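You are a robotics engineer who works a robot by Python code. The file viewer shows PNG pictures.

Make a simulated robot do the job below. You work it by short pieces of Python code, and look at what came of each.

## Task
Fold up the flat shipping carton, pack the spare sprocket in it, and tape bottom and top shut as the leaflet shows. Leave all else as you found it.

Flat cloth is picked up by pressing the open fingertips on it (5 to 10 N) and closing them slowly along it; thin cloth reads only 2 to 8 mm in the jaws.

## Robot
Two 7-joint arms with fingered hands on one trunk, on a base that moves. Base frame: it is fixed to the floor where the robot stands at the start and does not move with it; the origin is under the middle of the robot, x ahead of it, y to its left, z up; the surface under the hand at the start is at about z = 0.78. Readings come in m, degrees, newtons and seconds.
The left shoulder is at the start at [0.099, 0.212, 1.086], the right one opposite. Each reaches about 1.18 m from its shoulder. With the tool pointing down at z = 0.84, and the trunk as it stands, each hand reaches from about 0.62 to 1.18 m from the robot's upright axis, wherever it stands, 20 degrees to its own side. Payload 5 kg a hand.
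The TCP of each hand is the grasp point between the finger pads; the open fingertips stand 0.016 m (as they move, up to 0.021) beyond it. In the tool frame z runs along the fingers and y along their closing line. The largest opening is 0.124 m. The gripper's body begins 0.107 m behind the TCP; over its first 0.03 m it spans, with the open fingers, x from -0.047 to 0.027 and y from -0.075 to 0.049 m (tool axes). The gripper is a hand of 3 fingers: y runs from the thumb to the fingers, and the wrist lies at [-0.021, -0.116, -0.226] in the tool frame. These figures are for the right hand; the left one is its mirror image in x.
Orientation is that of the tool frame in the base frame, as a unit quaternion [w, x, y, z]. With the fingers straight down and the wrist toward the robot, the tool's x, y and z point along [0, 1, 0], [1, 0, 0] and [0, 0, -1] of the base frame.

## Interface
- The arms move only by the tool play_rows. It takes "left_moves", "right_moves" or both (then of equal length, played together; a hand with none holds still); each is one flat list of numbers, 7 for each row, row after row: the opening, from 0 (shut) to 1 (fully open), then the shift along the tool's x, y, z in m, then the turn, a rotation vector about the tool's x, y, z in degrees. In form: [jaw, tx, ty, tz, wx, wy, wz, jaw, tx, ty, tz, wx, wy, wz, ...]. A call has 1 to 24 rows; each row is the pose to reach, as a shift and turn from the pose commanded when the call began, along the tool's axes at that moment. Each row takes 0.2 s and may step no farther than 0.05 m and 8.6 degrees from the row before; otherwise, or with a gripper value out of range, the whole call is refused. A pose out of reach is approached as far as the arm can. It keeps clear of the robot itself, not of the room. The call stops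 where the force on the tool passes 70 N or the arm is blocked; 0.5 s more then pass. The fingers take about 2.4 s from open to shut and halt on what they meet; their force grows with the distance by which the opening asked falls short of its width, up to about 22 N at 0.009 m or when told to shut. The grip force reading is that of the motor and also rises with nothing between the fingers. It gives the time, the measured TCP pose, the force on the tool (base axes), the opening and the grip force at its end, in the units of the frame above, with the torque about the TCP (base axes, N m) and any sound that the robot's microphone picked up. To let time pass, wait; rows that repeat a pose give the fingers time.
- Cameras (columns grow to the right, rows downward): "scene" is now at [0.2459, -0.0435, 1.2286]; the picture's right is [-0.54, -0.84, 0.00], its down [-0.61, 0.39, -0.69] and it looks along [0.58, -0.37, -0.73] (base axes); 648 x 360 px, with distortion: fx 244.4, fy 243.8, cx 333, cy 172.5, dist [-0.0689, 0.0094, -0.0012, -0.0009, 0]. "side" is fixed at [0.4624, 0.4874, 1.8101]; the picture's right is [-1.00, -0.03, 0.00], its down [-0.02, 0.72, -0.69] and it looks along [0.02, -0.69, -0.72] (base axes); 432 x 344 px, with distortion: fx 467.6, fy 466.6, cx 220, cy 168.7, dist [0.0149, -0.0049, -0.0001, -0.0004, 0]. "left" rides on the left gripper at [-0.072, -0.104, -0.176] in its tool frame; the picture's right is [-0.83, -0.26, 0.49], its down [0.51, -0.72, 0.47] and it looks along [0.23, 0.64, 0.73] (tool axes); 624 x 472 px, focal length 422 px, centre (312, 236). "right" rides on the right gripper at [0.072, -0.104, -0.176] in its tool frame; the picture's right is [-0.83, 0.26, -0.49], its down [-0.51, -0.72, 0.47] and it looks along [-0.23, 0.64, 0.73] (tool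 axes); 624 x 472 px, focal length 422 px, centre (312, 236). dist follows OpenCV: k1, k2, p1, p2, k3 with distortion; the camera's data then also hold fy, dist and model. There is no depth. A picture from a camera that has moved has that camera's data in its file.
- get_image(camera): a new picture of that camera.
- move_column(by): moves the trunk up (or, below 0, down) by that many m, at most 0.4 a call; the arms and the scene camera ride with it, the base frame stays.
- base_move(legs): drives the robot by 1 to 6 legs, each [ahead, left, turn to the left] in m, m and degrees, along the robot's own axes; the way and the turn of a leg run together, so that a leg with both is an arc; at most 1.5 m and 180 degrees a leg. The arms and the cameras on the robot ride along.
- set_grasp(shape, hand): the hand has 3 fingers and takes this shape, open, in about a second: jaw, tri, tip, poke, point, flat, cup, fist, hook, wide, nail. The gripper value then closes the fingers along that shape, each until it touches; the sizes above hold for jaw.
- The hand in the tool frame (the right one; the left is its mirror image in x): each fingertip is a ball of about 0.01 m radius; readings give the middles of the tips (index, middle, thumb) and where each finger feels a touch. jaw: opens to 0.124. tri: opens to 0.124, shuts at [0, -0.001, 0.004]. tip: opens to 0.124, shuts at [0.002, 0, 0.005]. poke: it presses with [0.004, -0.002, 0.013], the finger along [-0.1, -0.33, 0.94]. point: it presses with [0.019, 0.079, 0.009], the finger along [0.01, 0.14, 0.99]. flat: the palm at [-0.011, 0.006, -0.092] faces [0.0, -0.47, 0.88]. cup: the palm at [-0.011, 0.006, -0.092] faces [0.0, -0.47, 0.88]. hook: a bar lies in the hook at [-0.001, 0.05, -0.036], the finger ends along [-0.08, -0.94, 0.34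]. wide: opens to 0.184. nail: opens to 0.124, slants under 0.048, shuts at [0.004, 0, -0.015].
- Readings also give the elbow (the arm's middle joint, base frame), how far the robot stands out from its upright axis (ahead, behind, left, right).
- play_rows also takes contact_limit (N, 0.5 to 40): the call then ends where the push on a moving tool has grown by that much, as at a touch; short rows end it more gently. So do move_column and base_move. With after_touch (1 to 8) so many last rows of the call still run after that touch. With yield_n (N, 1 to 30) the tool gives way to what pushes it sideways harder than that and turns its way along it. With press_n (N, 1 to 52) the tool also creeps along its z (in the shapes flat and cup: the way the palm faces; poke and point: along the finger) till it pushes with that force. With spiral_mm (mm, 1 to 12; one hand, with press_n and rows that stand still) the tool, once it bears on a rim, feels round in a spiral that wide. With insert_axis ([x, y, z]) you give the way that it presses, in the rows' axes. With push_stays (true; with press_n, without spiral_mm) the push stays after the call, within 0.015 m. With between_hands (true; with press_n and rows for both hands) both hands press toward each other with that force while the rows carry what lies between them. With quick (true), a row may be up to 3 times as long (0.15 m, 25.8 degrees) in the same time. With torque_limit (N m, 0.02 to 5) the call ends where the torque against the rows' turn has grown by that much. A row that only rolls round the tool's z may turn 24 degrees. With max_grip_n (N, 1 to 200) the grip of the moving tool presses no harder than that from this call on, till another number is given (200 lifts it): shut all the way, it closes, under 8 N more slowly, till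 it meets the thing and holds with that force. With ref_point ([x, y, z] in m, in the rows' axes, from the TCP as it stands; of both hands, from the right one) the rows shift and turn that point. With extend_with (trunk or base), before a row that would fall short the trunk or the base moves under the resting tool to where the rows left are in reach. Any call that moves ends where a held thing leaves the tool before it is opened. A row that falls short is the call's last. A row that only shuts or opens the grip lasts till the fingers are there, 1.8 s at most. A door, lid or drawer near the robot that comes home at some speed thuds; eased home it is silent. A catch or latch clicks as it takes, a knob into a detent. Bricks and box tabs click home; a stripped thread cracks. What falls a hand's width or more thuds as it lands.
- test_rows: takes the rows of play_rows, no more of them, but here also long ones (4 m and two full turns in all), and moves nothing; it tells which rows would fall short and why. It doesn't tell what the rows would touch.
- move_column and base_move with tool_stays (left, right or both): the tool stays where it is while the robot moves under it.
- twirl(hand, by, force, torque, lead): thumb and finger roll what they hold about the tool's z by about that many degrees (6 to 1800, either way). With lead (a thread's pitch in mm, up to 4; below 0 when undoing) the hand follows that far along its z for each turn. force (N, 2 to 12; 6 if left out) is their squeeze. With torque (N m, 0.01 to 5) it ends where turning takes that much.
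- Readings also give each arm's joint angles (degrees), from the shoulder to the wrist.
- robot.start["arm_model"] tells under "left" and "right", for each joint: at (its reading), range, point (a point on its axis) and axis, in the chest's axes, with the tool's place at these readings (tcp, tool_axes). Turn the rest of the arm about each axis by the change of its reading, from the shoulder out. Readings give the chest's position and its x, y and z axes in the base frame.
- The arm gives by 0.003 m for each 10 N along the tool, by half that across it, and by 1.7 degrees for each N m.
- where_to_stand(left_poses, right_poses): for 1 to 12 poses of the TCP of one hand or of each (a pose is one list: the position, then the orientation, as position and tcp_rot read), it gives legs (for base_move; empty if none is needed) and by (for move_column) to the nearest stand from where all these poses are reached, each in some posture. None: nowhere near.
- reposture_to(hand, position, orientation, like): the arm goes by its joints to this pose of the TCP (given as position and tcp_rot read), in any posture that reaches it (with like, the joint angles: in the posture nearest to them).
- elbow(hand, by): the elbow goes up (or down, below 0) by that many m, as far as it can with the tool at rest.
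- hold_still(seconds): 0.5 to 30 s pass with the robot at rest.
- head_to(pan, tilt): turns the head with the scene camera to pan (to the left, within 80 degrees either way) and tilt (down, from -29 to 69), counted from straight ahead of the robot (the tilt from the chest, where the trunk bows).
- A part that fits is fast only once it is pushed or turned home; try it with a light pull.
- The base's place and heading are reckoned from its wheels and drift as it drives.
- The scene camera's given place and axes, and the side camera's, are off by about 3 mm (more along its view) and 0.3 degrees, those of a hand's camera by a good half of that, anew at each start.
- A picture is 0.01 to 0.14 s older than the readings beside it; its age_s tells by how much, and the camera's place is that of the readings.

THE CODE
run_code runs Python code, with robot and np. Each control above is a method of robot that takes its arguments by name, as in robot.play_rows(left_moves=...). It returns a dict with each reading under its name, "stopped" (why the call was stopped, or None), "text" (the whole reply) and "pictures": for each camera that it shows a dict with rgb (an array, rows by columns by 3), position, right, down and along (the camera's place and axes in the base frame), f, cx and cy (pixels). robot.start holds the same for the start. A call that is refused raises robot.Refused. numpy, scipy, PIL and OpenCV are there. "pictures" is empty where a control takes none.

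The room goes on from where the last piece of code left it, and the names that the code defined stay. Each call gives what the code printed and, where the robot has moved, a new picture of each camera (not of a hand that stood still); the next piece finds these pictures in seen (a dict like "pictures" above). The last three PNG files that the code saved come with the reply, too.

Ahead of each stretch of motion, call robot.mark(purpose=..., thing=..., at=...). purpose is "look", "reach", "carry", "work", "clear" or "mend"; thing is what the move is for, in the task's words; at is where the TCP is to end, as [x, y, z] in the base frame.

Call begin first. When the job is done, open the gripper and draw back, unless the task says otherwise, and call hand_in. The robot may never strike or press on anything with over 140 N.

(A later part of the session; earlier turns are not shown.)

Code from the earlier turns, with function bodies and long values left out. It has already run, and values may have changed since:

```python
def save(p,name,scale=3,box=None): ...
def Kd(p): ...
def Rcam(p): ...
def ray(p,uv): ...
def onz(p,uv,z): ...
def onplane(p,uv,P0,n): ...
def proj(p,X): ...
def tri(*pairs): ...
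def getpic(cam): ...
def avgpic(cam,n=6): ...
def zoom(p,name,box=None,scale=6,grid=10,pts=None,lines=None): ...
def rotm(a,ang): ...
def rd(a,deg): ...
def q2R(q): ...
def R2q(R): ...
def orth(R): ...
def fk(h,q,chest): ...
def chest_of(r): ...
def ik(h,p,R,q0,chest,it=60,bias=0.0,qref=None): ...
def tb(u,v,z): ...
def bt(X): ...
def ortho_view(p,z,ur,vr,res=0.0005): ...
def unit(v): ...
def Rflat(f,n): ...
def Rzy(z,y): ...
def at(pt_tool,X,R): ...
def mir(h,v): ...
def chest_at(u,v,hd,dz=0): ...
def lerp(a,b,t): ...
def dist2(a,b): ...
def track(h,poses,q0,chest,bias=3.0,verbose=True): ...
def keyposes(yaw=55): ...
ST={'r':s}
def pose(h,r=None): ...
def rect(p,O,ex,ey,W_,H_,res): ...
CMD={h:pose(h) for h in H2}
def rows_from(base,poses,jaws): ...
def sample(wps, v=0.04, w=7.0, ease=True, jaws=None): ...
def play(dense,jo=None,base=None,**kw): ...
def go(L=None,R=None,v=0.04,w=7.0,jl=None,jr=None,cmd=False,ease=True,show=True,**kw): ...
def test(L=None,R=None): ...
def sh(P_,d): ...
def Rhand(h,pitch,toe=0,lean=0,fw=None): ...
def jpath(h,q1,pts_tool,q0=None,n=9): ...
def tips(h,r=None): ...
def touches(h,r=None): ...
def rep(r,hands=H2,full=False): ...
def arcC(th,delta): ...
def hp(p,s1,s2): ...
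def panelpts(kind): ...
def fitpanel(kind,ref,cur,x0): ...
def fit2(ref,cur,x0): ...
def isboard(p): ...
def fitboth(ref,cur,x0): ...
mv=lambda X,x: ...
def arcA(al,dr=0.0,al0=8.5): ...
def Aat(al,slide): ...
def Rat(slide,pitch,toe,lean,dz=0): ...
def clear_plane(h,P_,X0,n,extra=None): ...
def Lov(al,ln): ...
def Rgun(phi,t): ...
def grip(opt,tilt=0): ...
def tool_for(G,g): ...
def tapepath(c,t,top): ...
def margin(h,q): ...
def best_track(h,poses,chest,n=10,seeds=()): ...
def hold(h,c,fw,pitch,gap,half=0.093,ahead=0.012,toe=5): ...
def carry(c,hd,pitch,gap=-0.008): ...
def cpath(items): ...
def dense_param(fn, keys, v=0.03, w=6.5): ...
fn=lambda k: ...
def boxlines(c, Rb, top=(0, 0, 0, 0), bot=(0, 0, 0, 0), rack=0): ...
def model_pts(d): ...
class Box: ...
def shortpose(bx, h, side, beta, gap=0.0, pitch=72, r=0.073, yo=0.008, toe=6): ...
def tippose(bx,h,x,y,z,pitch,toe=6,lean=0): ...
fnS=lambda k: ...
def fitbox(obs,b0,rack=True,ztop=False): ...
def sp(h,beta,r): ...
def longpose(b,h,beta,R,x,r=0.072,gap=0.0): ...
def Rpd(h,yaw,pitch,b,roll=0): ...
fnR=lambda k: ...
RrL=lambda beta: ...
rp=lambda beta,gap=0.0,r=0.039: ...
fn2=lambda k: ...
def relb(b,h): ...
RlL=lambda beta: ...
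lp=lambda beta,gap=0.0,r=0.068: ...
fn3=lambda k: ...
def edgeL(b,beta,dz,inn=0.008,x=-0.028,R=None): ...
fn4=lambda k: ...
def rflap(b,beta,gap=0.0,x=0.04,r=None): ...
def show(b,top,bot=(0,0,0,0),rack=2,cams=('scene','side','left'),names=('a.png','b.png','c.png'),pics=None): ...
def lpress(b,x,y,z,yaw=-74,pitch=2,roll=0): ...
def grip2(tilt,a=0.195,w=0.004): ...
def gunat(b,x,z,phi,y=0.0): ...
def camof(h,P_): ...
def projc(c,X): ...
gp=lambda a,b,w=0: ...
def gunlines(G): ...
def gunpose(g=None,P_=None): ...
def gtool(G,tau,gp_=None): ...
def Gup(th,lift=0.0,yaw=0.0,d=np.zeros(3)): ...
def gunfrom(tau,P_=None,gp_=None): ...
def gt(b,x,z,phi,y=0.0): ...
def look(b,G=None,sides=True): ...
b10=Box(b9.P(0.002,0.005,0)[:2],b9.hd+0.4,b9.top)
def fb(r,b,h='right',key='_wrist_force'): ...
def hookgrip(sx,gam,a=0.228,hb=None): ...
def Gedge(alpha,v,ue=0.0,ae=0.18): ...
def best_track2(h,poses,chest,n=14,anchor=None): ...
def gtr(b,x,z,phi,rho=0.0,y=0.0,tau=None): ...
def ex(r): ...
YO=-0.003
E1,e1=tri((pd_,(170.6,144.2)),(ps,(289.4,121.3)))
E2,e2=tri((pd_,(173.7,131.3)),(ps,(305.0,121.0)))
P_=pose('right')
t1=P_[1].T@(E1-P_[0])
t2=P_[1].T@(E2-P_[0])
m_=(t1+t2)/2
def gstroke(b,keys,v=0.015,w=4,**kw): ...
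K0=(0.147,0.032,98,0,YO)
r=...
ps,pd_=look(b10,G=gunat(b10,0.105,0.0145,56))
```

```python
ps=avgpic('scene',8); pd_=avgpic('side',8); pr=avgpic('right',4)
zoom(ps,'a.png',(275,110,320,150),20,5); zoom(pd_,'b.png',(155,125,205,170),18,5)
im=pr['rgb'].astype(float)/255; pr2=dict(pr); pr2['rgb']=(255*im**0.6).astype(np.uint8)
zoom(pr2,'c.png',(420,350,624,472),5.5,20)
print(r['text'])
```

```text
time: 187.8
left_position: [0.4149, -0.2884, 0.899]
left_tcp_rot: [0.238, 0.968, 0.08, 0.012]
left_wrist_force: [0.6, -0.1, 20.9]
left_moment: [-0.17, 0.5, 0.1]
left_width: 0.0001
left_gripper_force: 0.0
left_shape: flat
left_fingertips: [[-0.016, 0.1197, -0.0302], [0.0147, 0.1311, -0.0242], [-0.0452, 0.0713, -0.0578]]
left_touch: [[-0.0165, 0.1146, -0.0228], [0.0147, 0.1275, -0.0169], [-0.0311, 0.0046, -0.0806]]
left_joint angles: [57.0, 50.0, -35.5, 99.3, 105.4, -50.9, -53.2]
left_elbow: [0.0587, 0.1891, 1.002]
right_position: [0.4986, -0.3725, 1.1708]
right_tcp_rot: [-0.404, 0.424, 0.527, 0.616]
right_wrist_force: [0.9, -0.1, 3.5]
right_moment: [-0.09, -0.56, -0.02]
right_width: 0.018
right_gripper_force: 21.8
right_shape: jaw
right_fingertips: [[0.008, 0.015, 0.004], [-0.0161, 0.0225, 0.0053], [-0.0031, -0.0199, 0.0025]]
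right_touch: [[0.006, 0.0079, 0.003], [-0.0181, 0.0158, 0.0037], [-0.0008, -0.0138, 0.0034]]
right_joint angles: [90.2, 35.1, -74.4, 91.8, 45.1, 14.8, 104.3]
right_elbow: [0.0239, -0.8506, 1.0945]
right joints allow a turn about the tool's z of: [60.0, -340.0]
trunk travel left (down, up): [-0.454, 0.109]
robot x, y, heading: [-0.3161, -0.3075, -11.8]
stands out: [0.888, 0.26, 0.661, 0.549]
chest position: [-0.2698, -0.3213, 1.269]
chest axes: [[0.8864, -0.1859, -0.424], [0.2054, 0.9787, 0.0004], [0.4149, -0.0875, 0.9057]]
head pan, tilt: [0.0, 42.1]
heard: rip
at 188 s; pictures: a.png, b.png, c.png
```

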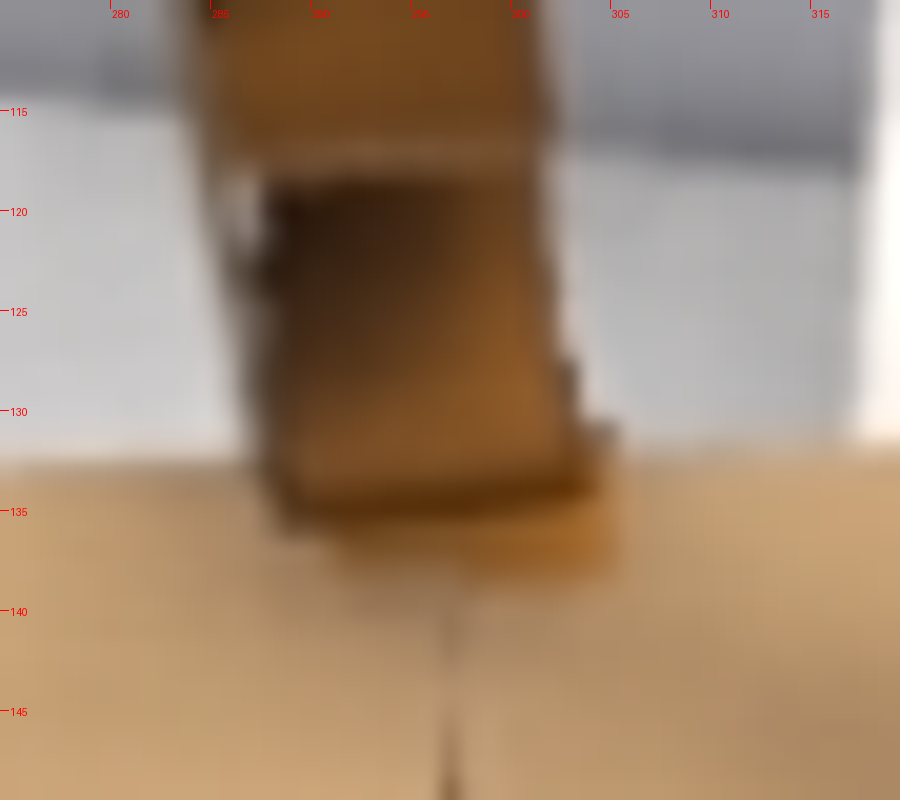

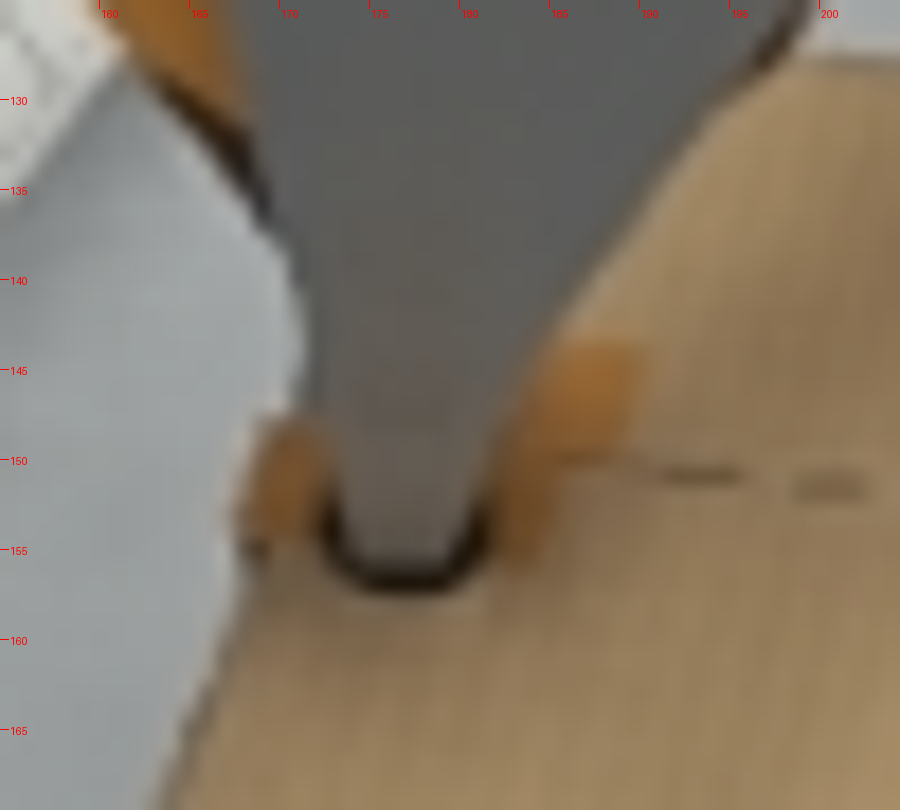

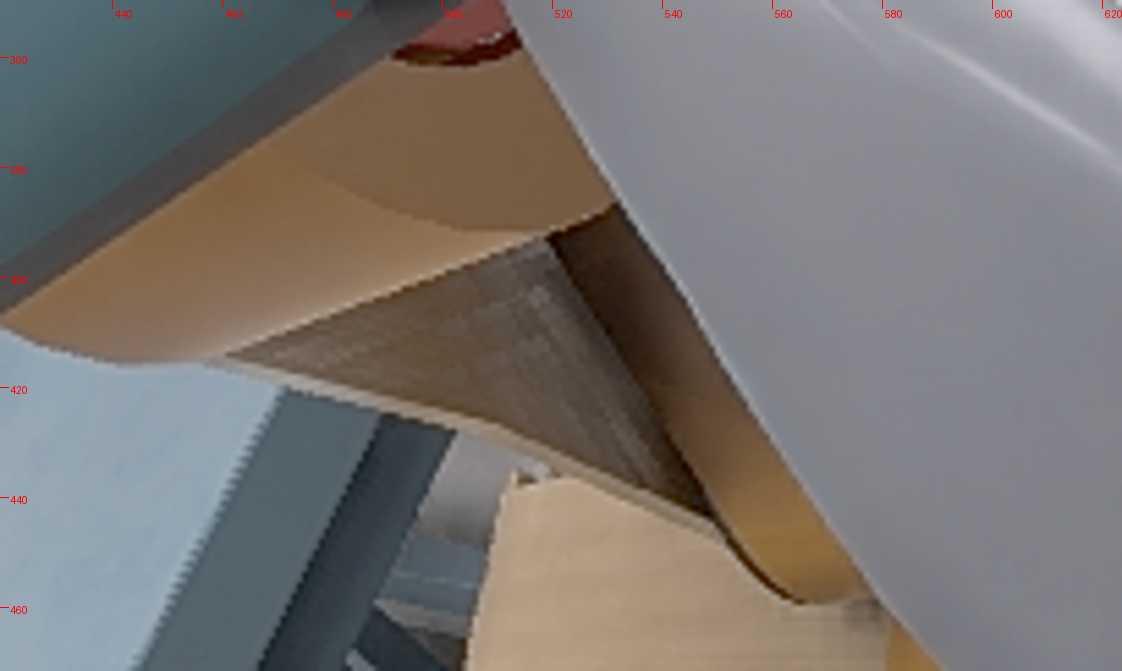

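```python
G=gunat(b10,0.113,0.0145,54)
for uv in ((190,95.3),(211,106.5),(177,153.5),(166,123.5),(171.5,143)):
    X=onplane(pd_,uv,G[0]+G[1][:,2]*0.028,G[1][:,2]); print(uv,np.round(G[1].T@(X-G[0]),4))
for uv,p in (((291,138.5),ps),((305.3,138.2),ps),((305.5,131),ps),((190,143.5),pd_),((185,156),pd_),((167.5,154.5),pd_)):
    print(uv,np.round(b10.inv(onz(p,uv,b10.top+0.003)),4))
zoom(pr,'c.png',(80,220,624,472),2.1,20,lines=gunlines(G))
u=proj(ps,G[0]+G[1]@[0.14,0.03,0]); zoom(ps,'a.png',(270,55,330,145),10,5,lines=gunlines(G))
```

```text
(190, 95.3) [0.1759 0.074  0.028 ]
(211, 106.5) [0.1827 0.0209 0.028 ]
(177, 153.5) [-0.001  -0.0023  0.028 ]
(166, 123.5) [0.0656 0.071  0.028 ]
(171.5, 143) [0.0203 0.0274 0.028 ]
(291, 138.5) [0.0881 0.0188 0.003 ]
(305.3, 138.2) [ 0.086  -0.0279  0.003 ]
(305.5, 131) [ 0.1299 -0.0283  0.003 ]
(190, 143.5) [ 0.0893 -0.023   0.003 ]
(185, 156) [0.0925 0.0244 0.003 ]
(167.5, 154.5) [0.1375 0.0261 0.003 ]
at 188 s; pictures: c.png, a.png
```

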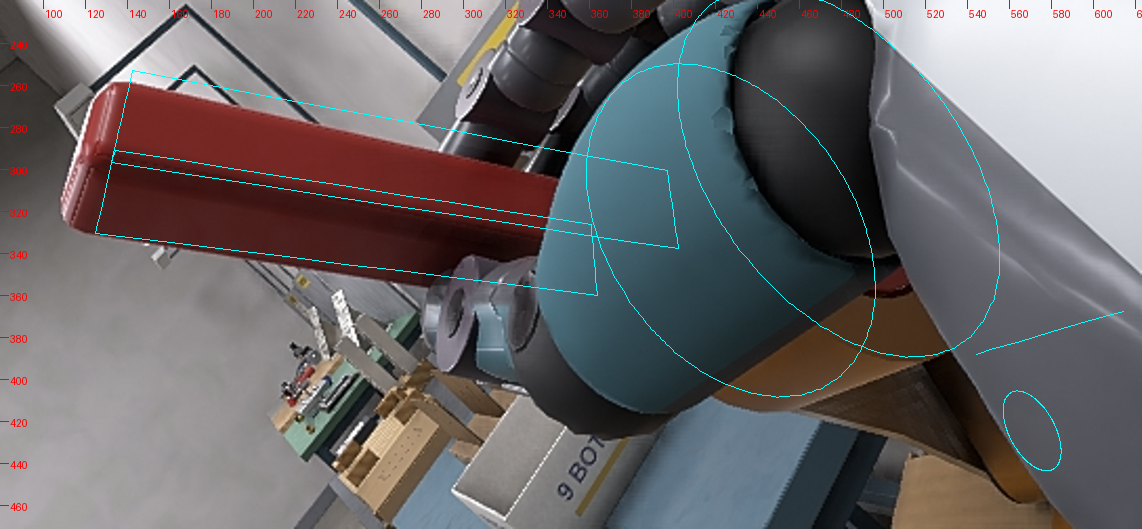

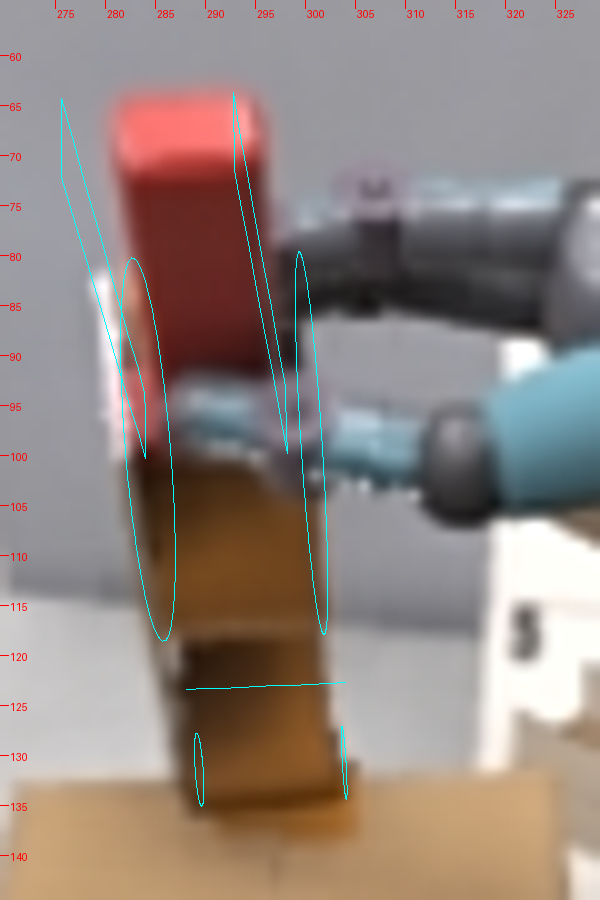

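```python
r=gstroke(b10,[(0.105,0.0145,56,17,-0.005),(0.07,0.015,56,17,-0.005),(0.015,0.015,56,17,-0.008)],v=0.012); print(fb(r,b10),r['right_fingertips'],ex(r)); print(fb(r,b10,'left'))
ps=avgpic('scene',8); pd_=avgpic('side',8)
zoom(ps,'a.png',(265,100,335,170),13,5); zoom(pd_,'b.png',(155,115,245,180),11,5)
```

```text
(array([0.77, 0.3 , 3.  ]), array([ 0.017, -0.593, -0.02 ])) [[0.0085, 0.0154, 0.0043], [-0.0161, 0.0225, 0.0053], [-0.0002, -0.0201, 0.0037]] [('heard', 'rip, rip')]
(array([ 0.73, -0.21, 20.4 ]), array([-0.307,  0.343,  0.14 ]))
at 190 s; pictures: scene, right, left, side, a.png, b.png
```

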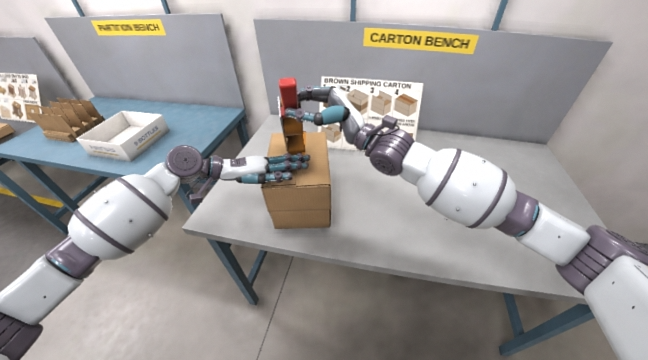

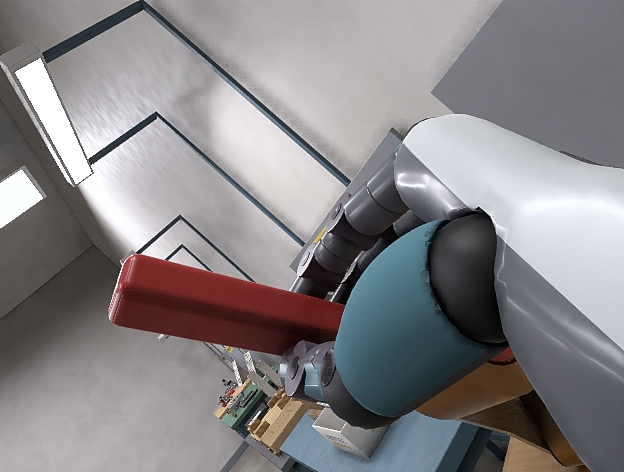

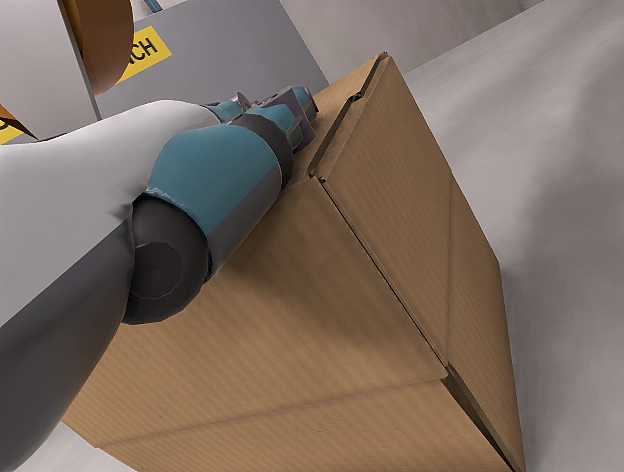

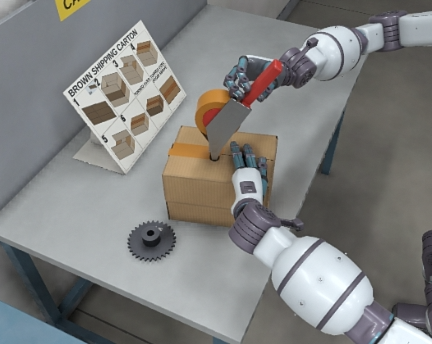

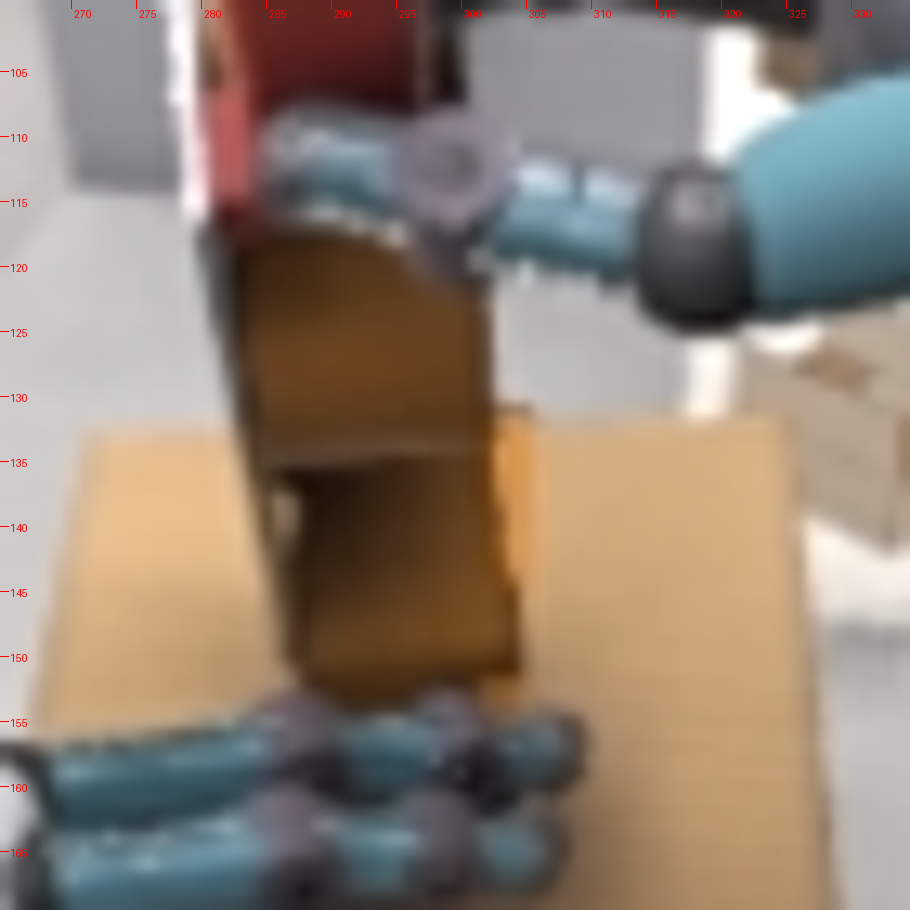

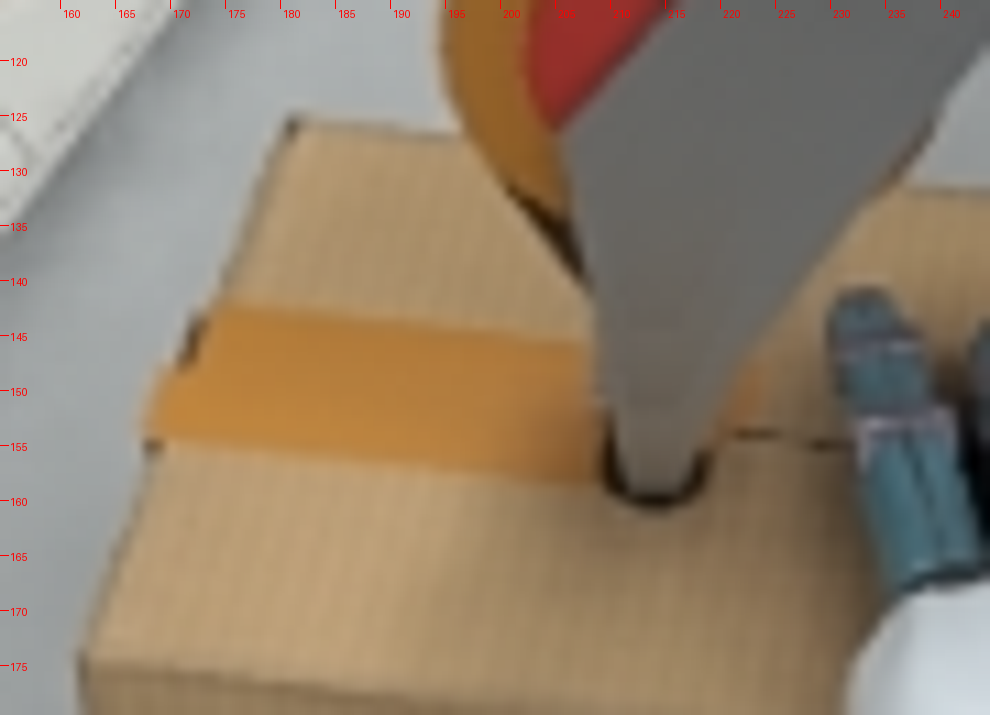

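```python
Wl=[lpress(b10,-0.031,-0.028,0.018,-73,4),lpress(b10,-0.030,0.0,0.026,-73,7),lpress(b10,-0.024,0.045,0.022,-73,9),lpress(b10,-0.022,0.056,0.001,-73,10)]
robot.mark(purpose='work',thing='holding the carton',at=Wl[-1][0].tolist())
r=go(L=Wl,cmd=True,v=0.018); rep(r); print(relb(b10,'left'),fb(r,b10),ex(r))
ps=avgpic('scene',6); pd_=avgpic('side',6)
zoom(ps,'a.png',(245,100,345,200),9,10); zoom(pd_,'b.png',(155,105,290,200),7.5,10)
```

```text
l t=192.5 p [0.4318, -0.1927, 0.9116] F [-0.6, -0.9, 5.1] M [-0.58, -0.12, -0.1] w 0.0 g 0.0 q [ 59  57 -35  97 106 -58 -55]
   touch [array([ 0.4324, -0.2968,  0.9739]), array([ 0.4649, -0.3061,  0.9745]), None]
l t=192.5 p [0.4318, -0.1927, 0.9116] F [-0.6, -0.9, 5.1] M [-0.58, -0.12, -0.1] w 0.0 g 0.0 q [ 59  57 -35  97 106 -58 -55]
   touch [array([ 0.4324, -0.2968,  0.9739]), array([ 0.4649, -0.3061,  0.9745]), None]
r t=192.5 p [0.4109, -0.3649, 1.1712] F [0.1, -1.0, 4.4] M [-0.07, -0.58, -0.05] w 0.0183 g 22.0 q [ 78  39 -62 107  46   5  96]
   touch [array([ 0.4172, -0.3634,  1.1813]), array([ 0.4304, -0.3622,  1.1586]), array([ 0.398 , -0.3598,  1.1692])]
('tips', [[-0.0566, 0.0591, 0.0117], [-0.0223, 0.0545, 0.0122]], 'touch', [[-0.0566, 0.06, 0.0029], [-0.0232, 0.0549, 0.0035], None]) (array([ 0.23, -0.98,  4.4 ]), array([ 0.005, -0.584, -0.05 ])) []
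at 192 s; pictures: scene, left, side, a.png, b.png
```

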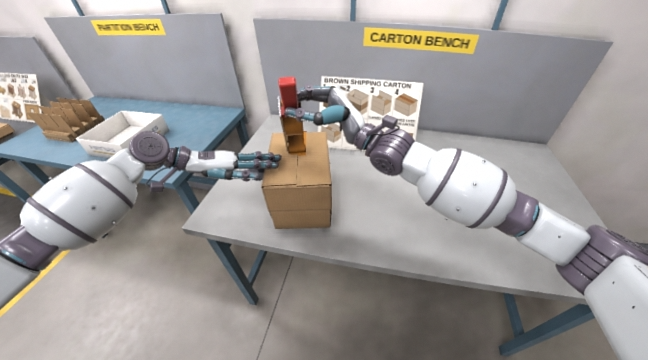

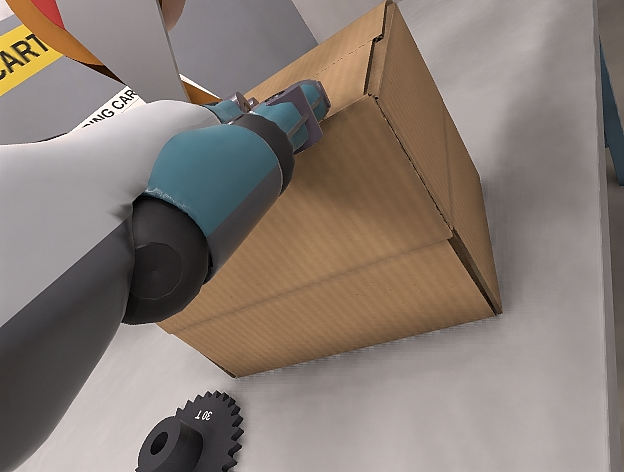

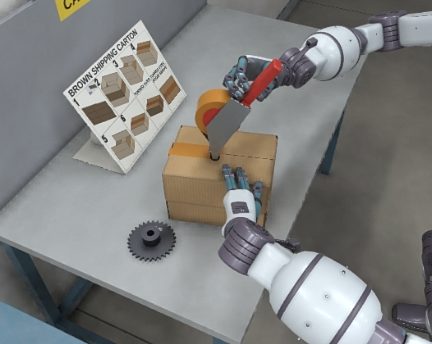

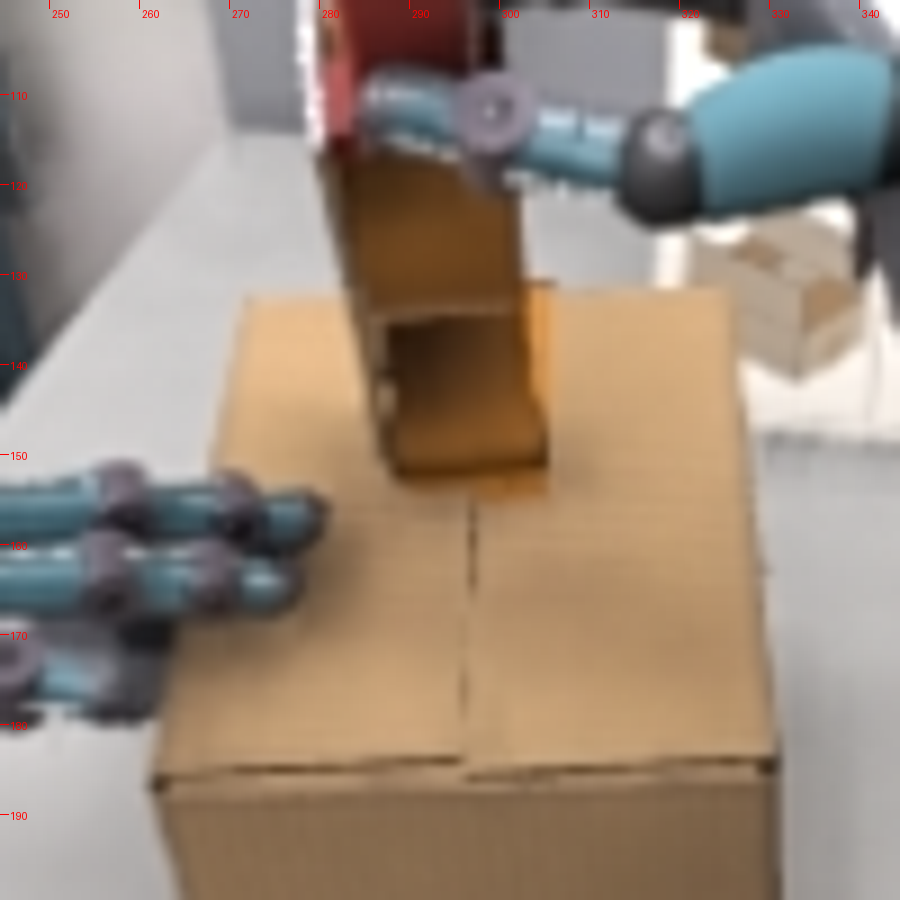

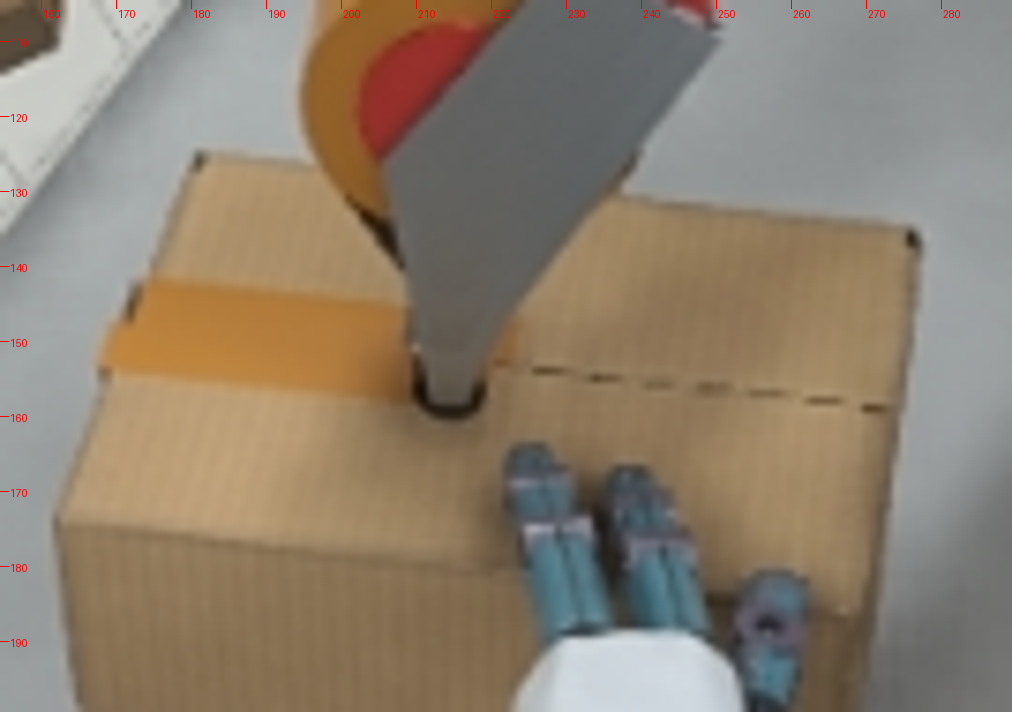

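```python
q0=np.array(ST['r']['right_joint angles']); ch=chest_of(ST['r'])
path=[gtr(b10,*k) for k in ((-0.06,0.015,56,17,-0.007),(-0.125,0.015,54,17,-0.007),(-0.13,0.015,35,5,-0.005),(-0.14,0.012,12,-8,-0.003),(-0.145,-0.02,4,-14,-0.003),(-0.145,-0.06,4,-14,-0.003),(-0.145,-0.06,30,-10,-0.003),(-0.145,-0.06,60,-10,-0.003))]
o=track('right',path,q0,ch)
print([np.round(bt(x[2][4]),2) for x in o])
Lp=lpress(b10,-0.022,0.056,-0.010,-73,10)
robot.mark(purpose='work',thing='tape on the bottom seam of the carton',at=path[1][0].tolist())
d=dense_param(lambda k:{'right':gtr(b10,*k)},[(0.015,0.015,56,17,-0.008),(-0.06,0.015,56,17,-0.008),(-0.127,0.015,54,17,-0.008)],0.014,4)
N=len(d['right']); d['left']=[lerp(CMD['left'],Lp,min(1,(i+1)/4)) for i in range(N)]
r=play(d,base=dict(CMD)); print(fb(r,b10),r['right_fingertips'],ex(r)); print(fb(r,b10,'left'))
ps=avgpic('scene',6); pd_=avgpic('side',6)
zoom(ps,'a.png',(245,115,345,235),8,10); zoom(pd_,'b.png',(155,90,320,210),6.2,10,lines=gunlines(gunat(b10,-0.127,0.015,54)))
```

```text
r [ 64.  39. -50. 119.  46.  -5.  90.] err 0.000 elbow [-0.16 -1.03  0.97] wrist [ 0.01 -0.64  1.1 ]
r [ 54.  39. -43. 128.  43.  -9.  87.] err 0.000 elbow [-0.22 -1.03  0.93] wrist [-0.05 -0.65  1.09]
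r [ 55.  43. -55. 124.  29.  22.  71.] err 0.000 elbow [-0.22 -1.06  0.95] wrist [-0.06 -0.65  1.01]
r [ 56.  42. -61. 115.   8.  48.  57.] err 0.000 elbow [-0.21 -1.05  0.95] wrist [-0.04 -0.65  0.94]
r [ 55.  40. -62. 108.  -1.  59.  49.] err 0.000 elbow [-0.22 -1.04  0.93] wrist [-0.03 -0.64  0.89]
r [ 53.  39. -63. 104.  -2.  63.  47.] err 0.000 elbow [-0.23 -1.03  0.92] wrist [-0.03 -0.64  0.85]
r [ 53.  42. -61. 114.  14.  42.  64.] err 0.000 elbow [-0.23 -1.05  0.94] wrist [-0.05 -0.65  0.92]
r [ 58.  41. -57. 117.  32.  19.  78.] err 0.000 elbow [-0.2  -1.05  0.95] wrist [-0.02 -0.64  0.99]
[array([-0.09, -0.9 ,  1.  ]), array([-0.14, -0.91,  0.97]), array([-0.15, -0.93,  0.96]), array([-0.14, -0.93,  0.93]), array([-0.14, -0.92,  0.9 ]), array([-0.15, -0.91,  0.88]), array([-0.15, -0.93,  0.91]), array([-0.13, -0.92,  0.95])]
(array([ 0.7 , -0.72,  4.8 ]), array([ 0.017, -0.593,  0.02 ])) [[0.0081, 0.0154, 0.0046], [-0.015, 0.0219, 0.0048], [0.0021, -0.0203, 0.0035]] [('heard', 'rip, rip')]
(array([ 0.7 , -1.52, 18.5 ]), array([-1.789, -0.666, -0.04 ]))
at 195 s; pictures: scene, right, left, side, a.png, b.png
```

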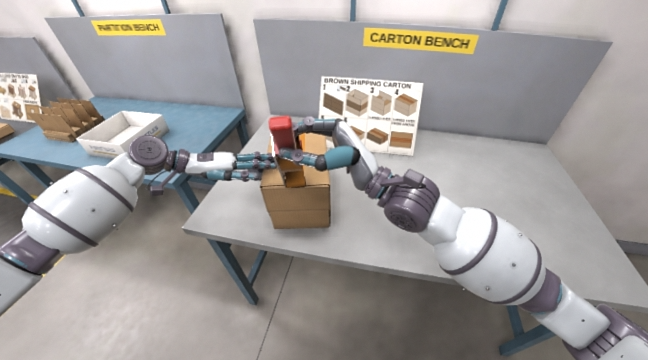

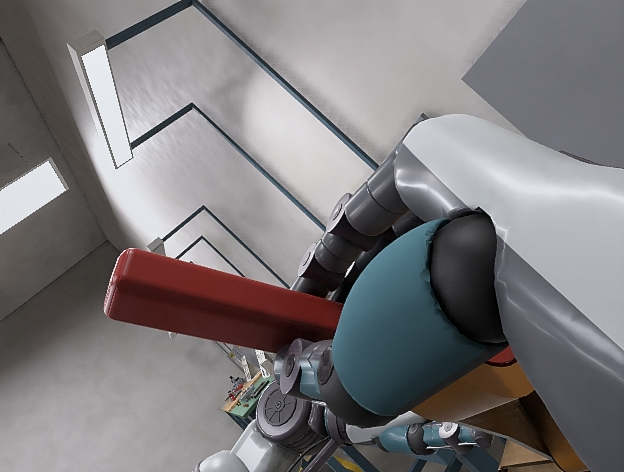

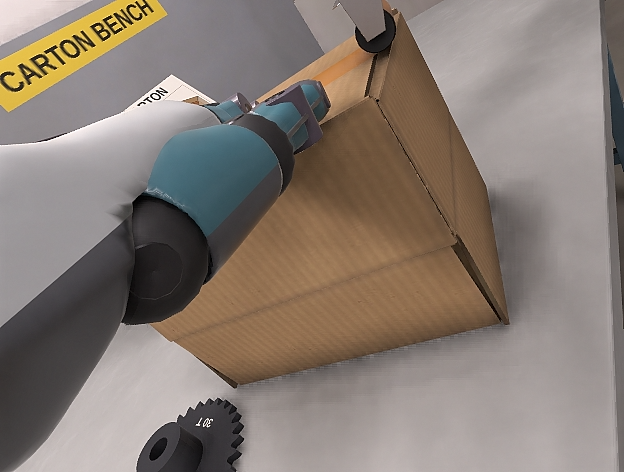

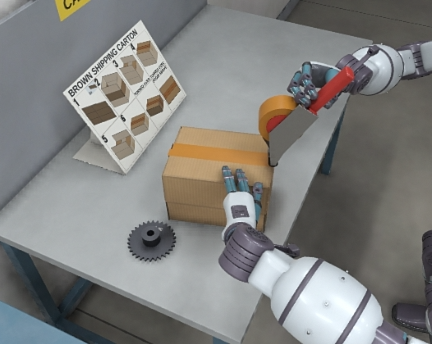

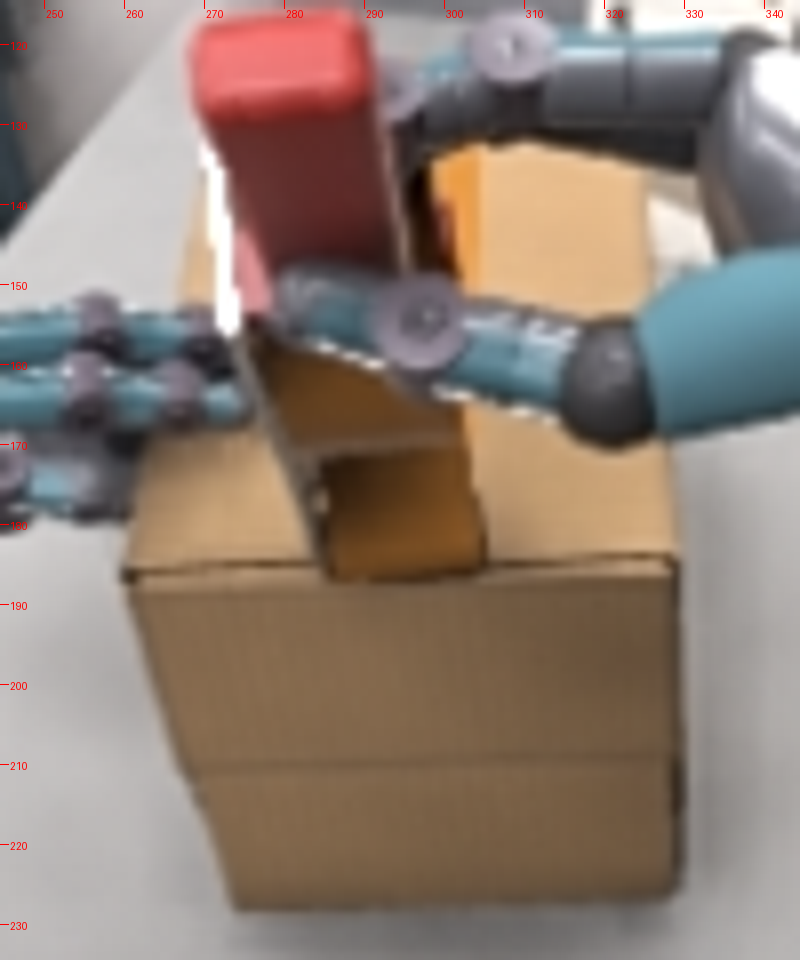

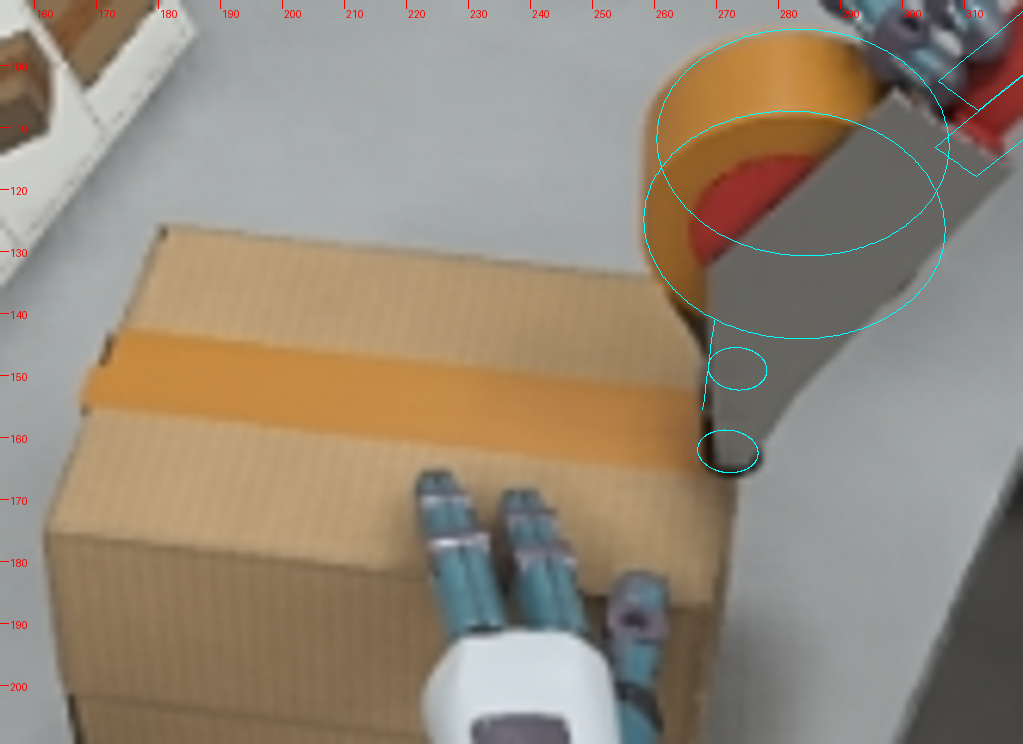

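```python
r=gstroke(b10,[(-0.127,0.015,54,17,-0.008),(-0.126,0.015,40,9,-0.007),(-0.126,0.015,25,2,-0.006),(-0.127,0.015,10,-4,-0.005)],v=0.03,w=5.5); print(fb(r,b10),r['right_fingertips'],ex(r),r['right_joint angles']); print(fb(r,b10,'left'))
def look2(b,G):
    ps=avgpic('scene',5); pd_=avgpic('side',5); pl=avgpic('left',3)
    Ls=gunlines(G)+[[b.P(-0.133,y,-0.10),b.P(-0.133,y,0.0)] for y in (-0.093,0,0.093)]+[[b.P(-0.133,-0.093,z),b.P(-0.133,0.093,z)] for z in (0,-0.1)]
    u=proj(ps,b.P(-0.133,0,-0.03)); zoom(ps,'a.png',(u[0]-55,u[1]-50,u[0]+55,u[1]+60),8,10)
    u=proj(pd_,b.P(-0.18,0,0)); zoom(pd_,'b.png',(u[0]-60,u[1]-55,u[0]+80,u[1]+50),7,10,lines=gunlines(G))
    u=proj(pl,b.P(-0.133,0,-0.04)); zoom(pl,'c.png',(u[0]-130,max(0,u[1]-130),u[0]+130,u[1]+130),4,20,lines=Ls)
    return ps,pd_,pl
ps,pd_,pl=look2(b10,gunat(b10,-0.127,0.015,10))
```

```text
(array([ 0.59,  0.08, -3.4 ]), array([0.01 , 0.082, 0.03 ])) [[0.0075, 0.0156, 0.0035], [-0.0154, 0.0152, 0.0034], [0.0053, -0.0196, 0.0039]] [] [53.7, 40.8, -58.0, 113.4, 5.6, 48.2, 61.4]
(array([-0.31, -0.75, 18.5 ]), array([-1.815, -0.619, -0.07 ]))
at 199 s; pictures: scene, right, left, side, a.png, b.png, c.png
```

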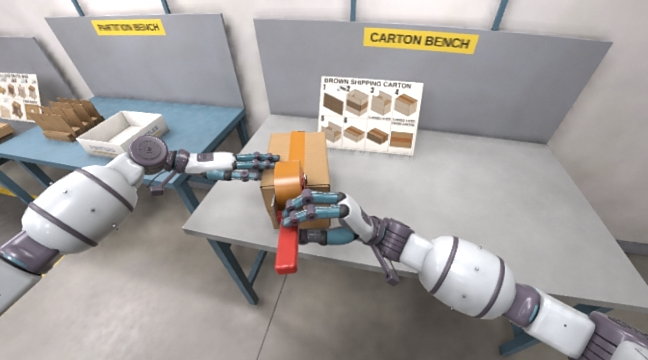

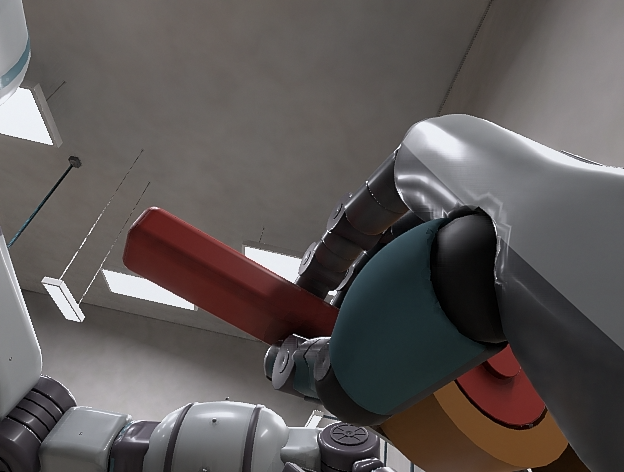

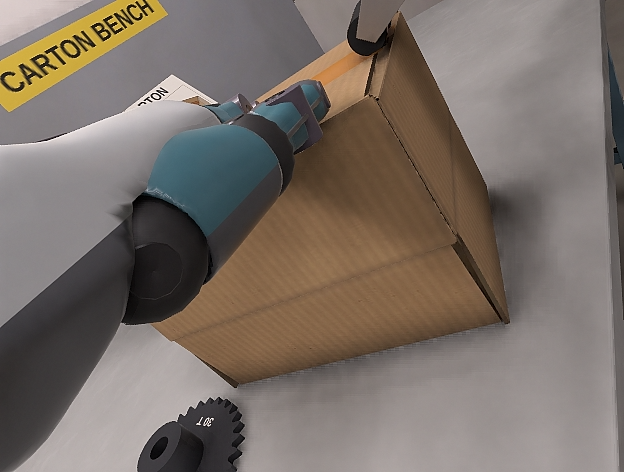

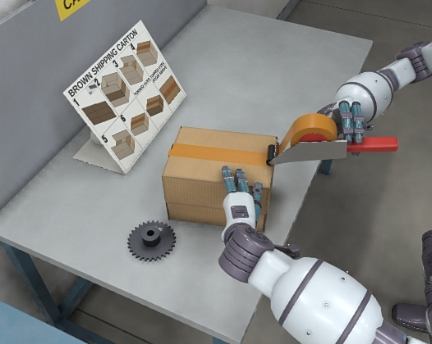

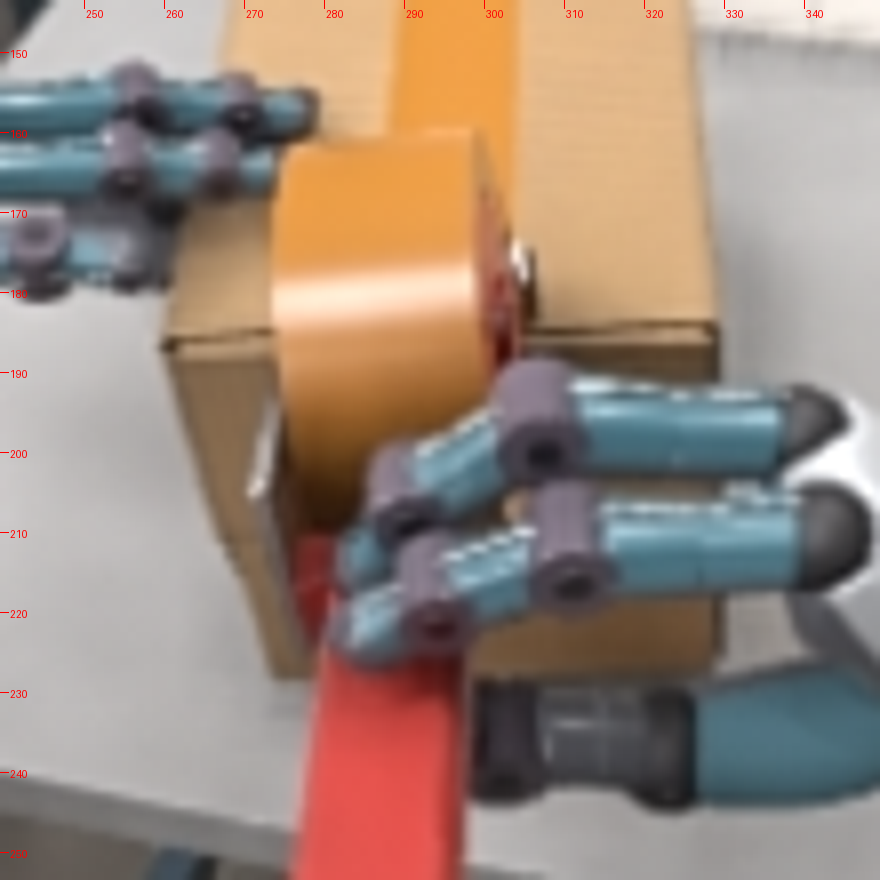

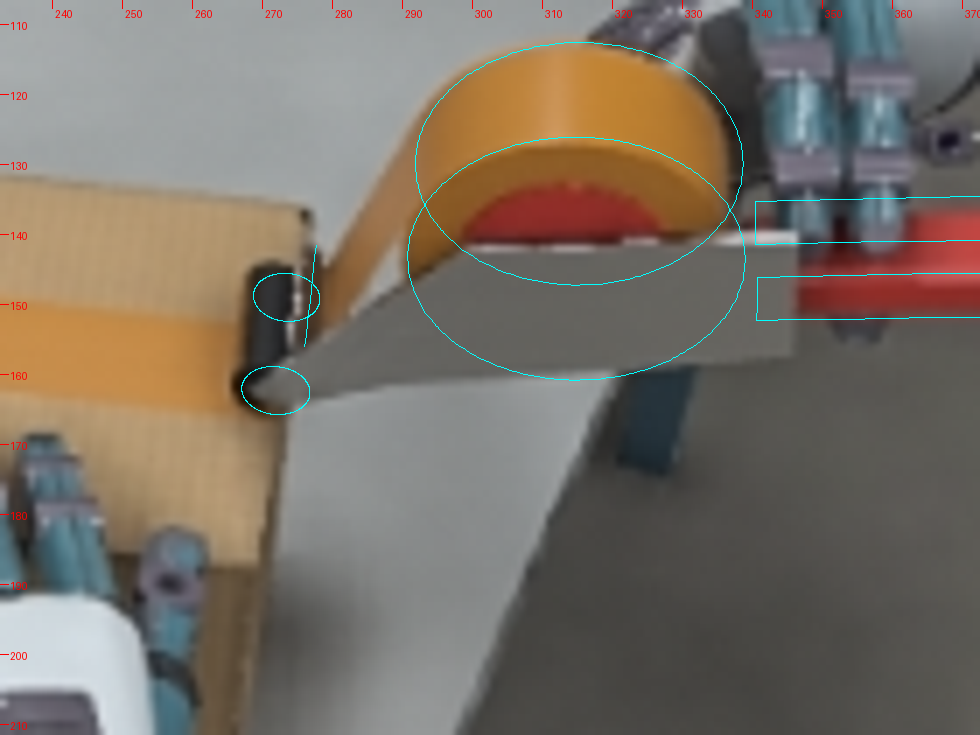

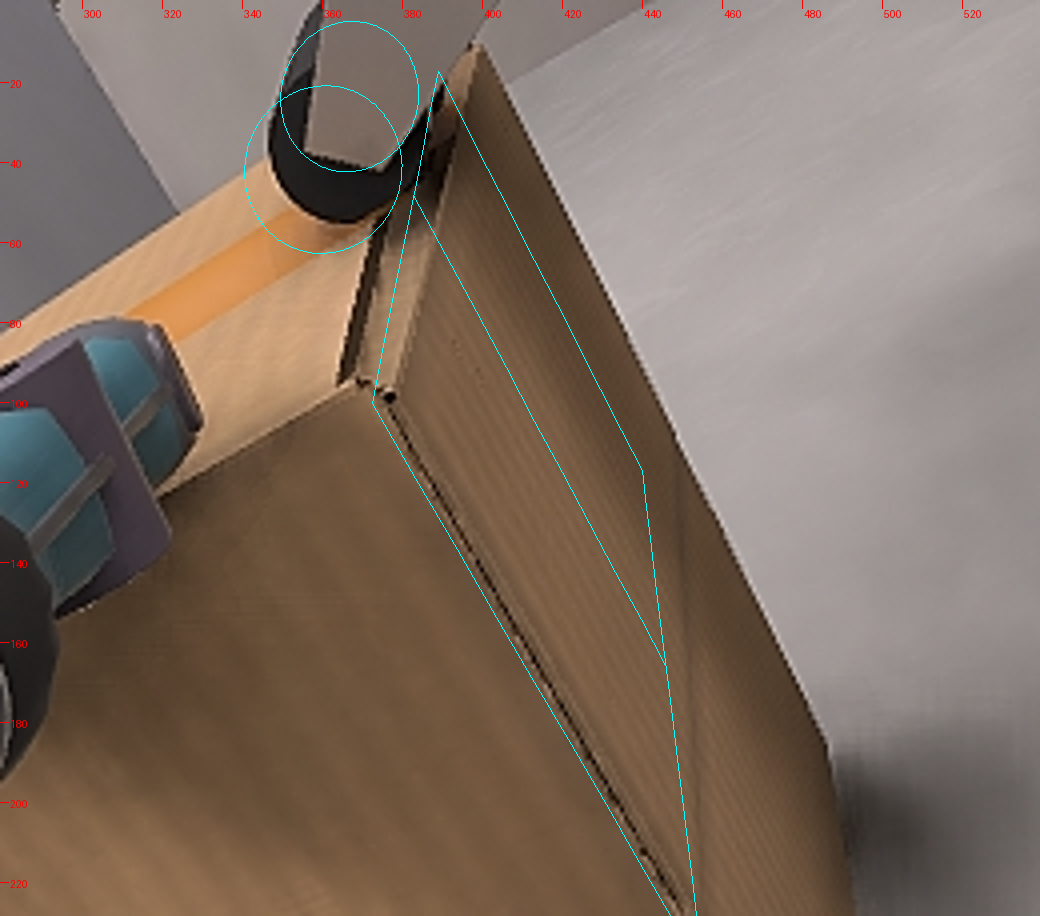

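```python
r=gstroke(b10,[(-0.127,0.015,10,-4,-0.005),(-0.141,0.011,6,-7,-0.005),(-0.149,0.001,3,-10,-0.005),(-0.150,-0.014,0,-12,-0.005)],v=0.014,w=4); print(fb(r,b10),r['right_fingertips'],ex(r),r['right_joint angles']); print(fb(r,b10,'left'))
ps,pd_,pl=look2(b10,gunat(b10,-0.150,-0.014,0))
```

```text
(array([ 0.35,  0.45, -3.1 ]), array([-0.022,  0.249, -0.02 ])) [[0.0079, 0.0156, 0.0041], [-0.0149, 0.0145, 0.003], [0.002, -0.0203, 0.0033]] [] [51.9, 39.3, -59.4, 108.1, -5.0, 60.8, 50.0]
(array([-0.59, -0.88, 20.3 ]), array([-1.965, -0.629, -0.1  ]))
at 201 s; pictures: scene, right, side, a.png, b.png, c.png
```

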